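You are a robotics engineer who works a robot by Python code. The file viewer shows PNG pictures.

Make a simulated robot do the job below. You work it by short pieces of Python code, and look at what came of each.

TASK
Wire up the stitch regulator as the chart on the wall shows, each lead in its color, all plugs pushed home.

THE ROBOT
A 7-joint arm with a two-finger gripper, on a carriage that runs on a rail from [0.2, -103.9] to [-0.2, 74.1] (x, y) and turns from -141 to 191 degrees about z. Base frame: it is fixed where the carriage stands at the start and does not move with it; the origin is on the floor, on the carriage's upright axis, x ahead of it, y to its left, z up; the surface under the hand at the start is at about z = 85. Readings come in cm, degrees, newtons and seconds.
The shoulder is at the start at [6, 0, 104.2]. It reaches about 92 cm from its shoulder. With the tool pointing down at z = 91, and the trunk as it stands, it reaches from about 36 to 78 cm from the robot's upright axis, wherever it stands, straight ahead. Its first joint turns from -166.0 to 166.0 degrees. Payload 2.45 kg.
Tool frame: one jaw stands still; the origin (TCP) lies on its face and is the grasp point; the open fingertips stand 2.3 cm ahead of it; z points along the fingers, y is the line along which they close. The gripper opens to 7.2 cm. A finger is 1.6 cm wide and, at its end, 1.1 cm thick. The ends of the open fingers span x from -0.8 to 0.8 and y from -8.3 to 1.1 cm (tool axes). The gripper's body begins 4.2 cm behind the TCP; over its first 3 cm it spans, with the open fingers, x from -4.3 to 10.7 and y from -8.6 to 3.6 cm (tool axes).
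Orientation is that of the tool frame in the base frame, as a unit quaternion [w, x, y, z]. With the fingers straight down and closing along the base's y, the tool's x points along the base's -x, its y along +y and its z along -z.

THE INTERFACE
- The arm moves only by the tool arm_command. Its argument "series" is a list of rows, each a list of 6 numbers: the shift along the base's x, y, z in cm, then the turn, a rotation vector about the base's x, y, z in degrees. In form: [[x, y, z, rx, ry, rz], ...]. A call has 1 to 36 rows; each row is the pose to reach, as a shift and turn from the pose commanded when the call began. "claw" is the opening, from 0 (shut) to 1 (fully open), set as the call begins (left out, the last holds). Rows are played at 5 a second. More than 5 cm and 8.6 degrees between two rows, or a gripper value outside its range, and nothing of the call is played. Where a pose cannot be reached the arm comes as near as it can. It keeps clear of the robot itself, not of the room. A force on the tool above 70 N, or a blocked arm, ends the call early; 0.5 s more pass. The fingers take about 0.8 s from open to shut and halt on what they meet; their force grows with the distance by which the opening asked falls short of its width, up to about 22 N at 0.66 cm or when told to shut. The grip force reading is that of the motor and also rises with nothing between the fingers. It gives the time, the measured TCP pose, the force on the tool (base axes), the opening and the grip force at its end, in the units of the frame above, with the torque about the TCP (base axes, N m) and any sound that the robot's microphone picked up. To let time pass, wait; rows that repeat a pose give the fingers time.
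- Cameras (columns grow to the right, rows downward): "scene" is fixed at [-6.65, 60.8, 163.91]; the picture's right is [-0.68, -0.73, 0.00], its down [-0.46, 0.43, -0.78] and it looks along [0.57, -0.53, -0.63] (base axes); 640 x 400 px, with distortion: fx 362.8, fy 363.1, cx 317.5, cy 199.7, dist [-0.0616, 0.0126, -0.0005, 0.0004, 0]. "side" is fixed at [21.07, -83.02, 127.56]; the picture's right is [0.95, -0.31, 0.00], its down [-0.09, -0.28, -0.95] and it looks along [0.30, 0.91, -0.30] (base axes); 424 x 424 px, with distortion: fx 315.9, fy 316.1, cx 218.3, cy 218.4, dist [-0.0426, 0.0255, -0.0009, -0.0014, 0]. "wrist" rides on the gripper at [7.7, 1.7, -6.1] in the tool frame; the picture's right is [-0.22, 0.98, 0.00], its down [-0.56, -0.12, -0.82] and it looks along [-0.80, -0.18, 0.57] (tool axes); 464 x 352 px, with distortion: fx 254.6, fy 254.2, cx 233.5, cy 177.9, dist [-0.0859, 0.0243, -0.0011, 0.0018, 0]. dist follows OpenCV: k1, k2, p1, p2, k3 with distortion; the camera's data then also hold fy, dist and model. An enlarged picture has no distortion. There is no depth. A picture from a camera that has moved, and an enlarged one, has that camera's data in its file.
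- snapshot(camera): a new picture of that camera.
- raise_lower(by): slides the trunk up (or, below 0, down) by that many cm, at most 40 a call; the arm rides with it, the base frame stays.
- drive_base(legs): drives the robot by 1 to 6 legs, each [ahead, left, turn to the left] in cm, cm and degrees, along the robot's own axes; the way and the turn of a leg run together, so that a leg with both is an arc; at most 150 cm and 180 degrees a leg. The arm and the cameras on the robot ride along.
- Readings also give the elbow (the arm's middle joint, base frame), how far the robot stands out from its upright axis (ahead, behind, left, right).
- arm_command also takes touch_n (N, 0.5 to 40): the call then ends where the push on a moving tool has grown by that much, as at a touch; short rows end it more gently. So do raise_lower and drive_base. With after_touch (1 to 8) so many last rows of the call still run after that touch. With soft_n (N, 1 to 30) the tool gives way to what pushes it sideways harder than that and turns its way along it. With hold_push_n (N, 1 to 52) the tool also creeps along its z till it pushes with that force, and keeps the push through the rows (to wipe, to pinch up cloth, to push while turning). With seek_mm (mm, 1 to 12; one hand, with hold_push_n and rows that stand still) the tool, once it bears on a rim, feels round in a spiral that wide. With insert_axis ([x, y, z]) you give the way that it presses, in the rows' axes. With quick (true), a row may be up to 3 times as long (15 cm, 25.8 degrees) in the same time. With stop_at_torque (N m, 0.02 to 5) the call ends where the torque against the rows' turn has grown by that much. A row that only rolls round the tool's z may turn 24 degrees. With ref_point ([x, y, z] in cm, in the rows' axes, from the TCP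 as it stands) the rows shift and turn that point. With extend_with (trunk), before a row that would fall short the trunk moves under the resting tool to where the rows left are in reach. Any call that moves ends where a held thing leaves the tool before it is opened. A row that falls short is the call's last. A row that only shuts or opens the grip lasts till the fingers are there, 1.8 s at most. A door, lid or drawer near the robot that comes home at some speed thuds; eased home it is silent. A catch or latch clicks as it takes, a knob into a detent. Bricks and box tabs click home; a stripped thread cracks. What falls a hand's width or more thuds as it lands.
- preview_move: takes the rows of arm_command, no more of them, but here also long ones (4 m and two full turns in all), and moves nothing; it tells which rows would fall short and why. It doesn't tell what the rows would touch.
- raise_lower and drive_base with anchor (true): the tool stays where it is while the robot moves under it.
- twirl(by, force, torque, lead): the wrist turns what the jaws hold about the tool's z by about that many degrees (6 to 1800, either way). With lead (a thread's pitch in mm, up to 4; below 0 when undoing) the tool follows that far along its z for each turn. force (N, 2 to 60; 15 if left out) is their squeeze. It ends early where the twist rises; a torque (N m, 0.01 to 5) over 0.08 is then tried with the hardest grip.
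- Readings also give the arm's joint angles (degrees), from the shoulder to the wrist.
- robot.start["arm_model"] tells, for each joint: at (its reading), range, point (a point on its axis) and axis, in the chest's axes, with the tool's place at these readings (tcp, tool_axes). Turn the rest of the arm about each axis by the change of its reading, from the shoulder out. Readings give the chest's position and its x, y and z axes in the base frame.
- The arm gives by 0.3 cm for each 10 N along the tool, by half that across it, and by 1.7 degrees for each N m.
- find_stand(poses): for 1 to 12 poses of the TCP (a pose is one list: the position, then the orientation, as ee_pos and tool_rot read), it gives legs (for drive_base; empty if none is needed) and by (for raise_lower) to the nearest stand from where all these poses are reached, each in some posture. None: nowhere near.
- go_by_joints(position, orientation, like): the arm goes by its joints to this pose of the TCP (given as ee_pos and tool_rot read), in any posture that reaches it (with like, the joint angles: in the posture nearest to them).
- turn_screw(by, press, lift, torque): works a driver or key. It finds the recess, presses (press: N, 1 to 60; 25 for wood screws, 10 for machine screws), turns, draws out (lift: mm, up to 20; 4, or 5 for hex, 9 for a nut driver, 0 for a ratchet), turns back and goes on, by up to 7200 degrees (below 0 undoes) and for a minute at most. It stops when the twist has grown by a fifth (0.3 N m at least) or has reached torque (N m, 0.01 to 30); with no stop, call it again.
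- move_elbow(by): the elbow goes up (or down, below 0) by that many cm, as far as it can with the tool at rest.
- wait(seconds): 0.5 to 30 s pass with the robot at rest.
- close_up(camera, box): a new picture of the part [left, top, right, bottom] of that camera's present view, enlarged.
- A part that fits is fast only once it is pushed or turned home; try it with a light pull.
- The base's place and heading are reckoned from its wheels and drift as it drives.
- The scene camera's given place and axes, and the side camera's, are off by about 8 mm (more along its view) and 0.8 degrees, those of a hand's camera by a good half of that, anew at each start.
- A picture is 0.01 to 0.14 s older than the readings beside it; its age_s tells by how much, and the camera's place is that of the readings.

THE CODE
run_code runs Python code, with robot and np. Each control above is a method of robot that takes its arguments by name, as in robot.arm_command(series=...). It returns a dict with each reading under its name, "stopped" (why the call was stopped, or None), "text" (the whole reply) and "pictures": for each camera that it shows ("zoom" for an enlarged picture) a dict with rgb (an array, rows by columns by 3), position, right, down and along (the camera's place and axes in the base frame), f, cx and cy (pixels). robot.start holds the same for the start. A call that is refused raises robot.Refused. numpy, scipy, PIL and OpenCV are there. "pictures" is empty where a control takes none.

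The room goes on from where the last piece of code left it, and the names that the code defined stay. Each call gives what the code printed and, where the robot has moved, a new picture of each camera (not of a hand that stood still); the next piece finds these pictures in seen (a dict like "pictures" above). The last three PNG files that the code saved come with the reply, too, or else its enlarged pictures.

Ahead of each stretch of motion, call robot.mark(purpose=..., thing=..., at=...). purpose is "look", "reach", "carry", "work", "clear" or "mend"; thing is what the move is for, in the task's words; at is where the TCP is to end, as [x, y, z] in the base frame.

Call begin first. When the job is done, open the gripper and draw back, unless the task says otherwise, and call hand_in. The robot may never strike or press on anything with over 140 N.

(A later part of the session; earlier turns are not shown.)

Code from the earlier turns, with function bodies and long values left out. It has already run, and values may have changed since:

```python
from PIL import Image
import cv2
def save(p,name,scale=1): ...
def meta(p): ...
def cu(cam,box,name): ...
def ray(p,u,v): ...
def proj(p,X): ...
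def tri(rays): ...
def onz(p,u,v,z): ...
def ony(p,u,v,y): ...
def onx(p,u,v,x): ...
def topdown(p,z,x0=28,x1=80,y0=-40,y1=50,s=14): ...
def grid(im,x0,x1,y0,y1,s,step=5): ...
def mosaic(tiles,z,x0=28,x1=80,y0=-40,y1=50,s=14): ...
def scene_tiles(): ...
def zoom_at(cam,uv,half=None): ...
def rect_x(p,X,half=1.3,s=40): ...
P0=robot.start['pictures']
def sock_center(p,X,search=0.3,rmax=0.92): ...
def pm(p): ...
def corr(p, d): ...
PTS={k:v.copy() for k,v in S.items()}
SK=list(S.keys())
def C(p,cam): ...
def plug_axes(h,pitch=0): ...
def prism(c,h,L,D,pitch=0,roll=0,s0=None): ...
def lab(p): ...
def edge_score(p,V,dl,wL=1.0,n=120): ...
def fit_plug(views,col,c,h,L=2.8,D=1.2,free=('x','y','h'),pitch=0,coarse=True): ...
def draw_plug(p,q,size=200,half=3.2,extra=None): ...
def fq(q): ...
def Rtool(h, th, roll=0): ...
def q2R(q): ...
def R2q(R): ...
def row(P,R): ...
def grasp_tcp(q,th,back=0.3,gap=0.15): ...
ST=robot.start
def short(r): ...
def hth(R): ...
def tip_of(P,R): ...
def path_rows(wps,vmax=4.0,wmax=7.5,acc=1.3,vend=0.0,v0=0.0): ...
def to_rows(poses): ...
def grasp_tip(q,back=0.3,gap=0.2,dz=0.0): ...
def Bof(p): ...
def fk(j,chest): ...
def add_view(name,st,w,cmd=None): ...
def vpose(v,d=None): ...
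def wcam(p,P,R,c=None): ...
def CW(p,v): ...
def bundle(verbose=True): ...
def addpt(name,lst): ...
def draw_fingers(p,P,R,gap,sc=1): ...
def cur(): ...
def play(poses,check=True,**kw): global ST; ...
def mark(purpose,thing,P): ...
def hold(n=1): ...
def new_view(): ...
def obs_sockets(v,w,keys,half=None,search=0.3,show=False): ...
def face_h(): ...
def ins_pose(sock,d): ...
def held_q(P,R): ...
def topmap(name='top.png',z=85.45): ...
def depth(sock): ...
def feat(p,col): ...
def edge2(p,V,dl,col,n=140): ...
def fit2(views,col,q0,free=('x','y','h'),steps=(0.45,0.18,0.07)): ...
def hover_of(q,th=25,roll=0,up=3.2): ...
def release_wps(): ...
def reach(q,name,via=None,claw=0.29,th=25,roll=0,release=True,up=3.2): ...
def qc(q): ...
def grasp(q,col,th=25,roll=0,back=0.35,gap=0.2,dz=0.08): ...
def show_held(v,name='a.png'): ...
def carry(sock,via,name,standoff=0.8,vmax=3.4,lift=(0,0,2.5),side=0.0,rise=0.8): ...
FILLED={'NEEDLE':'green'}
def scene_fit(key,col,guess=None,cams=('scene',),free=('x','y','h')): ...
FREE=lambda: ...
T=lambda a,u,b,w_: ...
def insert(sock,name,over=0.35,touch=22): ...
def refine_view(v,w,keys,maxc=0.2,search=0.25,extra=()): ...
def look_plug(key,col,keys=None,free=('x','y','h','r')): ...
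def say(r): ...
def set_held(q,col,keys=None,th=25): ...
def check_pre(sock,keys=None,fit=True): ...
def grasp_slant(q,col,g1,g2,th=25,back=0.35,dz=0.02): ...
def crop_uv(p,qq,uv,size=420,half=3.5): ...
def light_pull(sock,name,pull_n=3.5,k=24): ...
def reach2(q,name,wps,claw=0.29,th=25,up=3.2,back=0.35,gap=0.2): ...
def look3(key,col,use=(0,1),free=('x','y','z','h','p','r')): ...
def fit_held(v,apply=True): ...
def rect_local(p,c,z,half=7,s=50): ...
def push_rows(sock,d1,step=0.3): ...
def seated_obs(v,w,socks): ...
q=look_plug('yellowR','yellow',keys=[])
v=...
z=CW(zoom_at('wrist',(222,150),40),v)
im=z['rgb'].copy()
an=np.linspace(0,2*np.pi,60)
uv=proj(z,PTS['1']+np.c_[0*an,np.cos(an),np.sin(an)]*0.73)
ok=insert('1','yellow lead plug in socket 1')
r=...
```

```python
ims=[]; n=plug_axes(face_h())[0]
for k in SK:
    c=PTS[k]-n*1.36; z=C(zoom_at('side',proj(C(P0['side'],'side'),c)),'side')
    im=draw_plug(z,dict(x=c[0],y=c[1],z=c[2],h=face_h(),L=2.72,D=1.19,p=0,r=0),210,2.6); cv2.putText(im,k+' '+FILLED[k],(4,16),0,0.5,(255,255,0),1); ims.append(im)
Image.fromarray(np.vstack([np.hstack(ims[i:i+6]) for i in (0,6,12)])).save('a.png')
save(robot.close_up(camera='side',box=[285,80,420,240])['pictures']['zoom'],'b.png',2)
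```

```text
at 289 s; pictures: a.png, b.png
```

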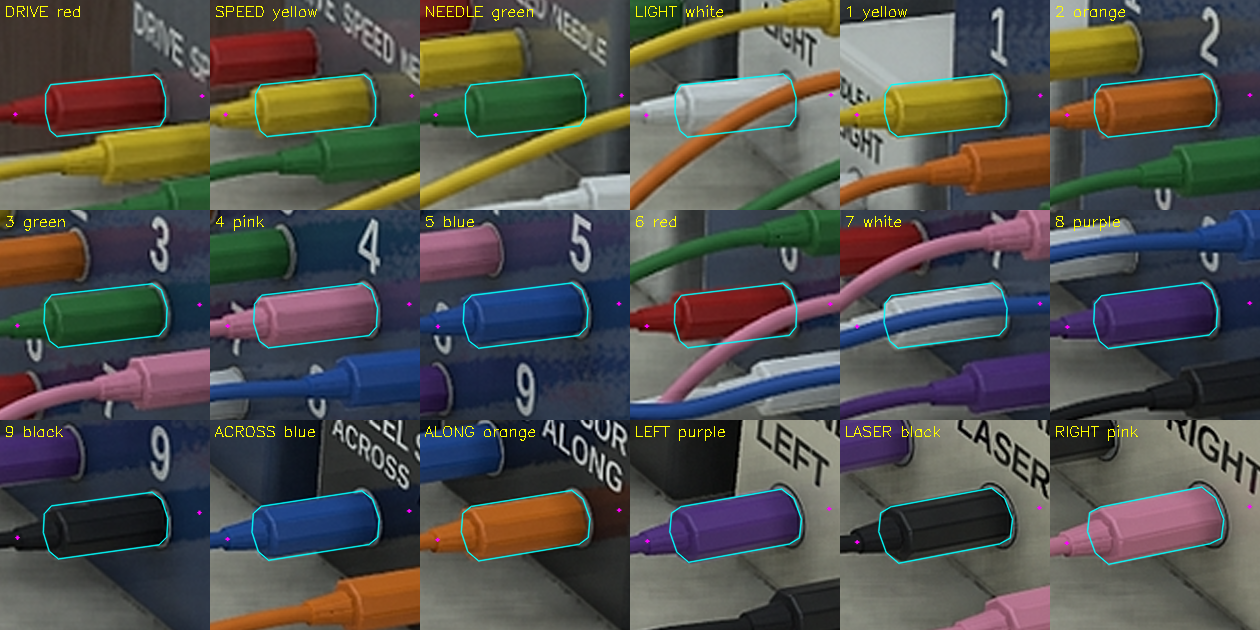

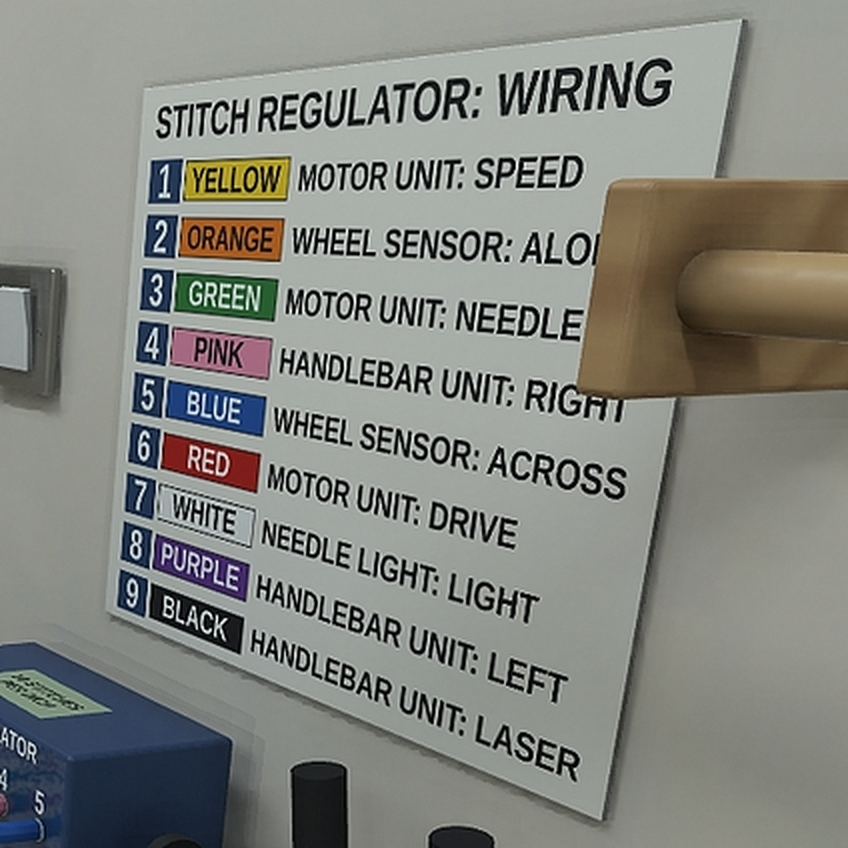

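Request:
hand_in()

```text
Handed in.
```

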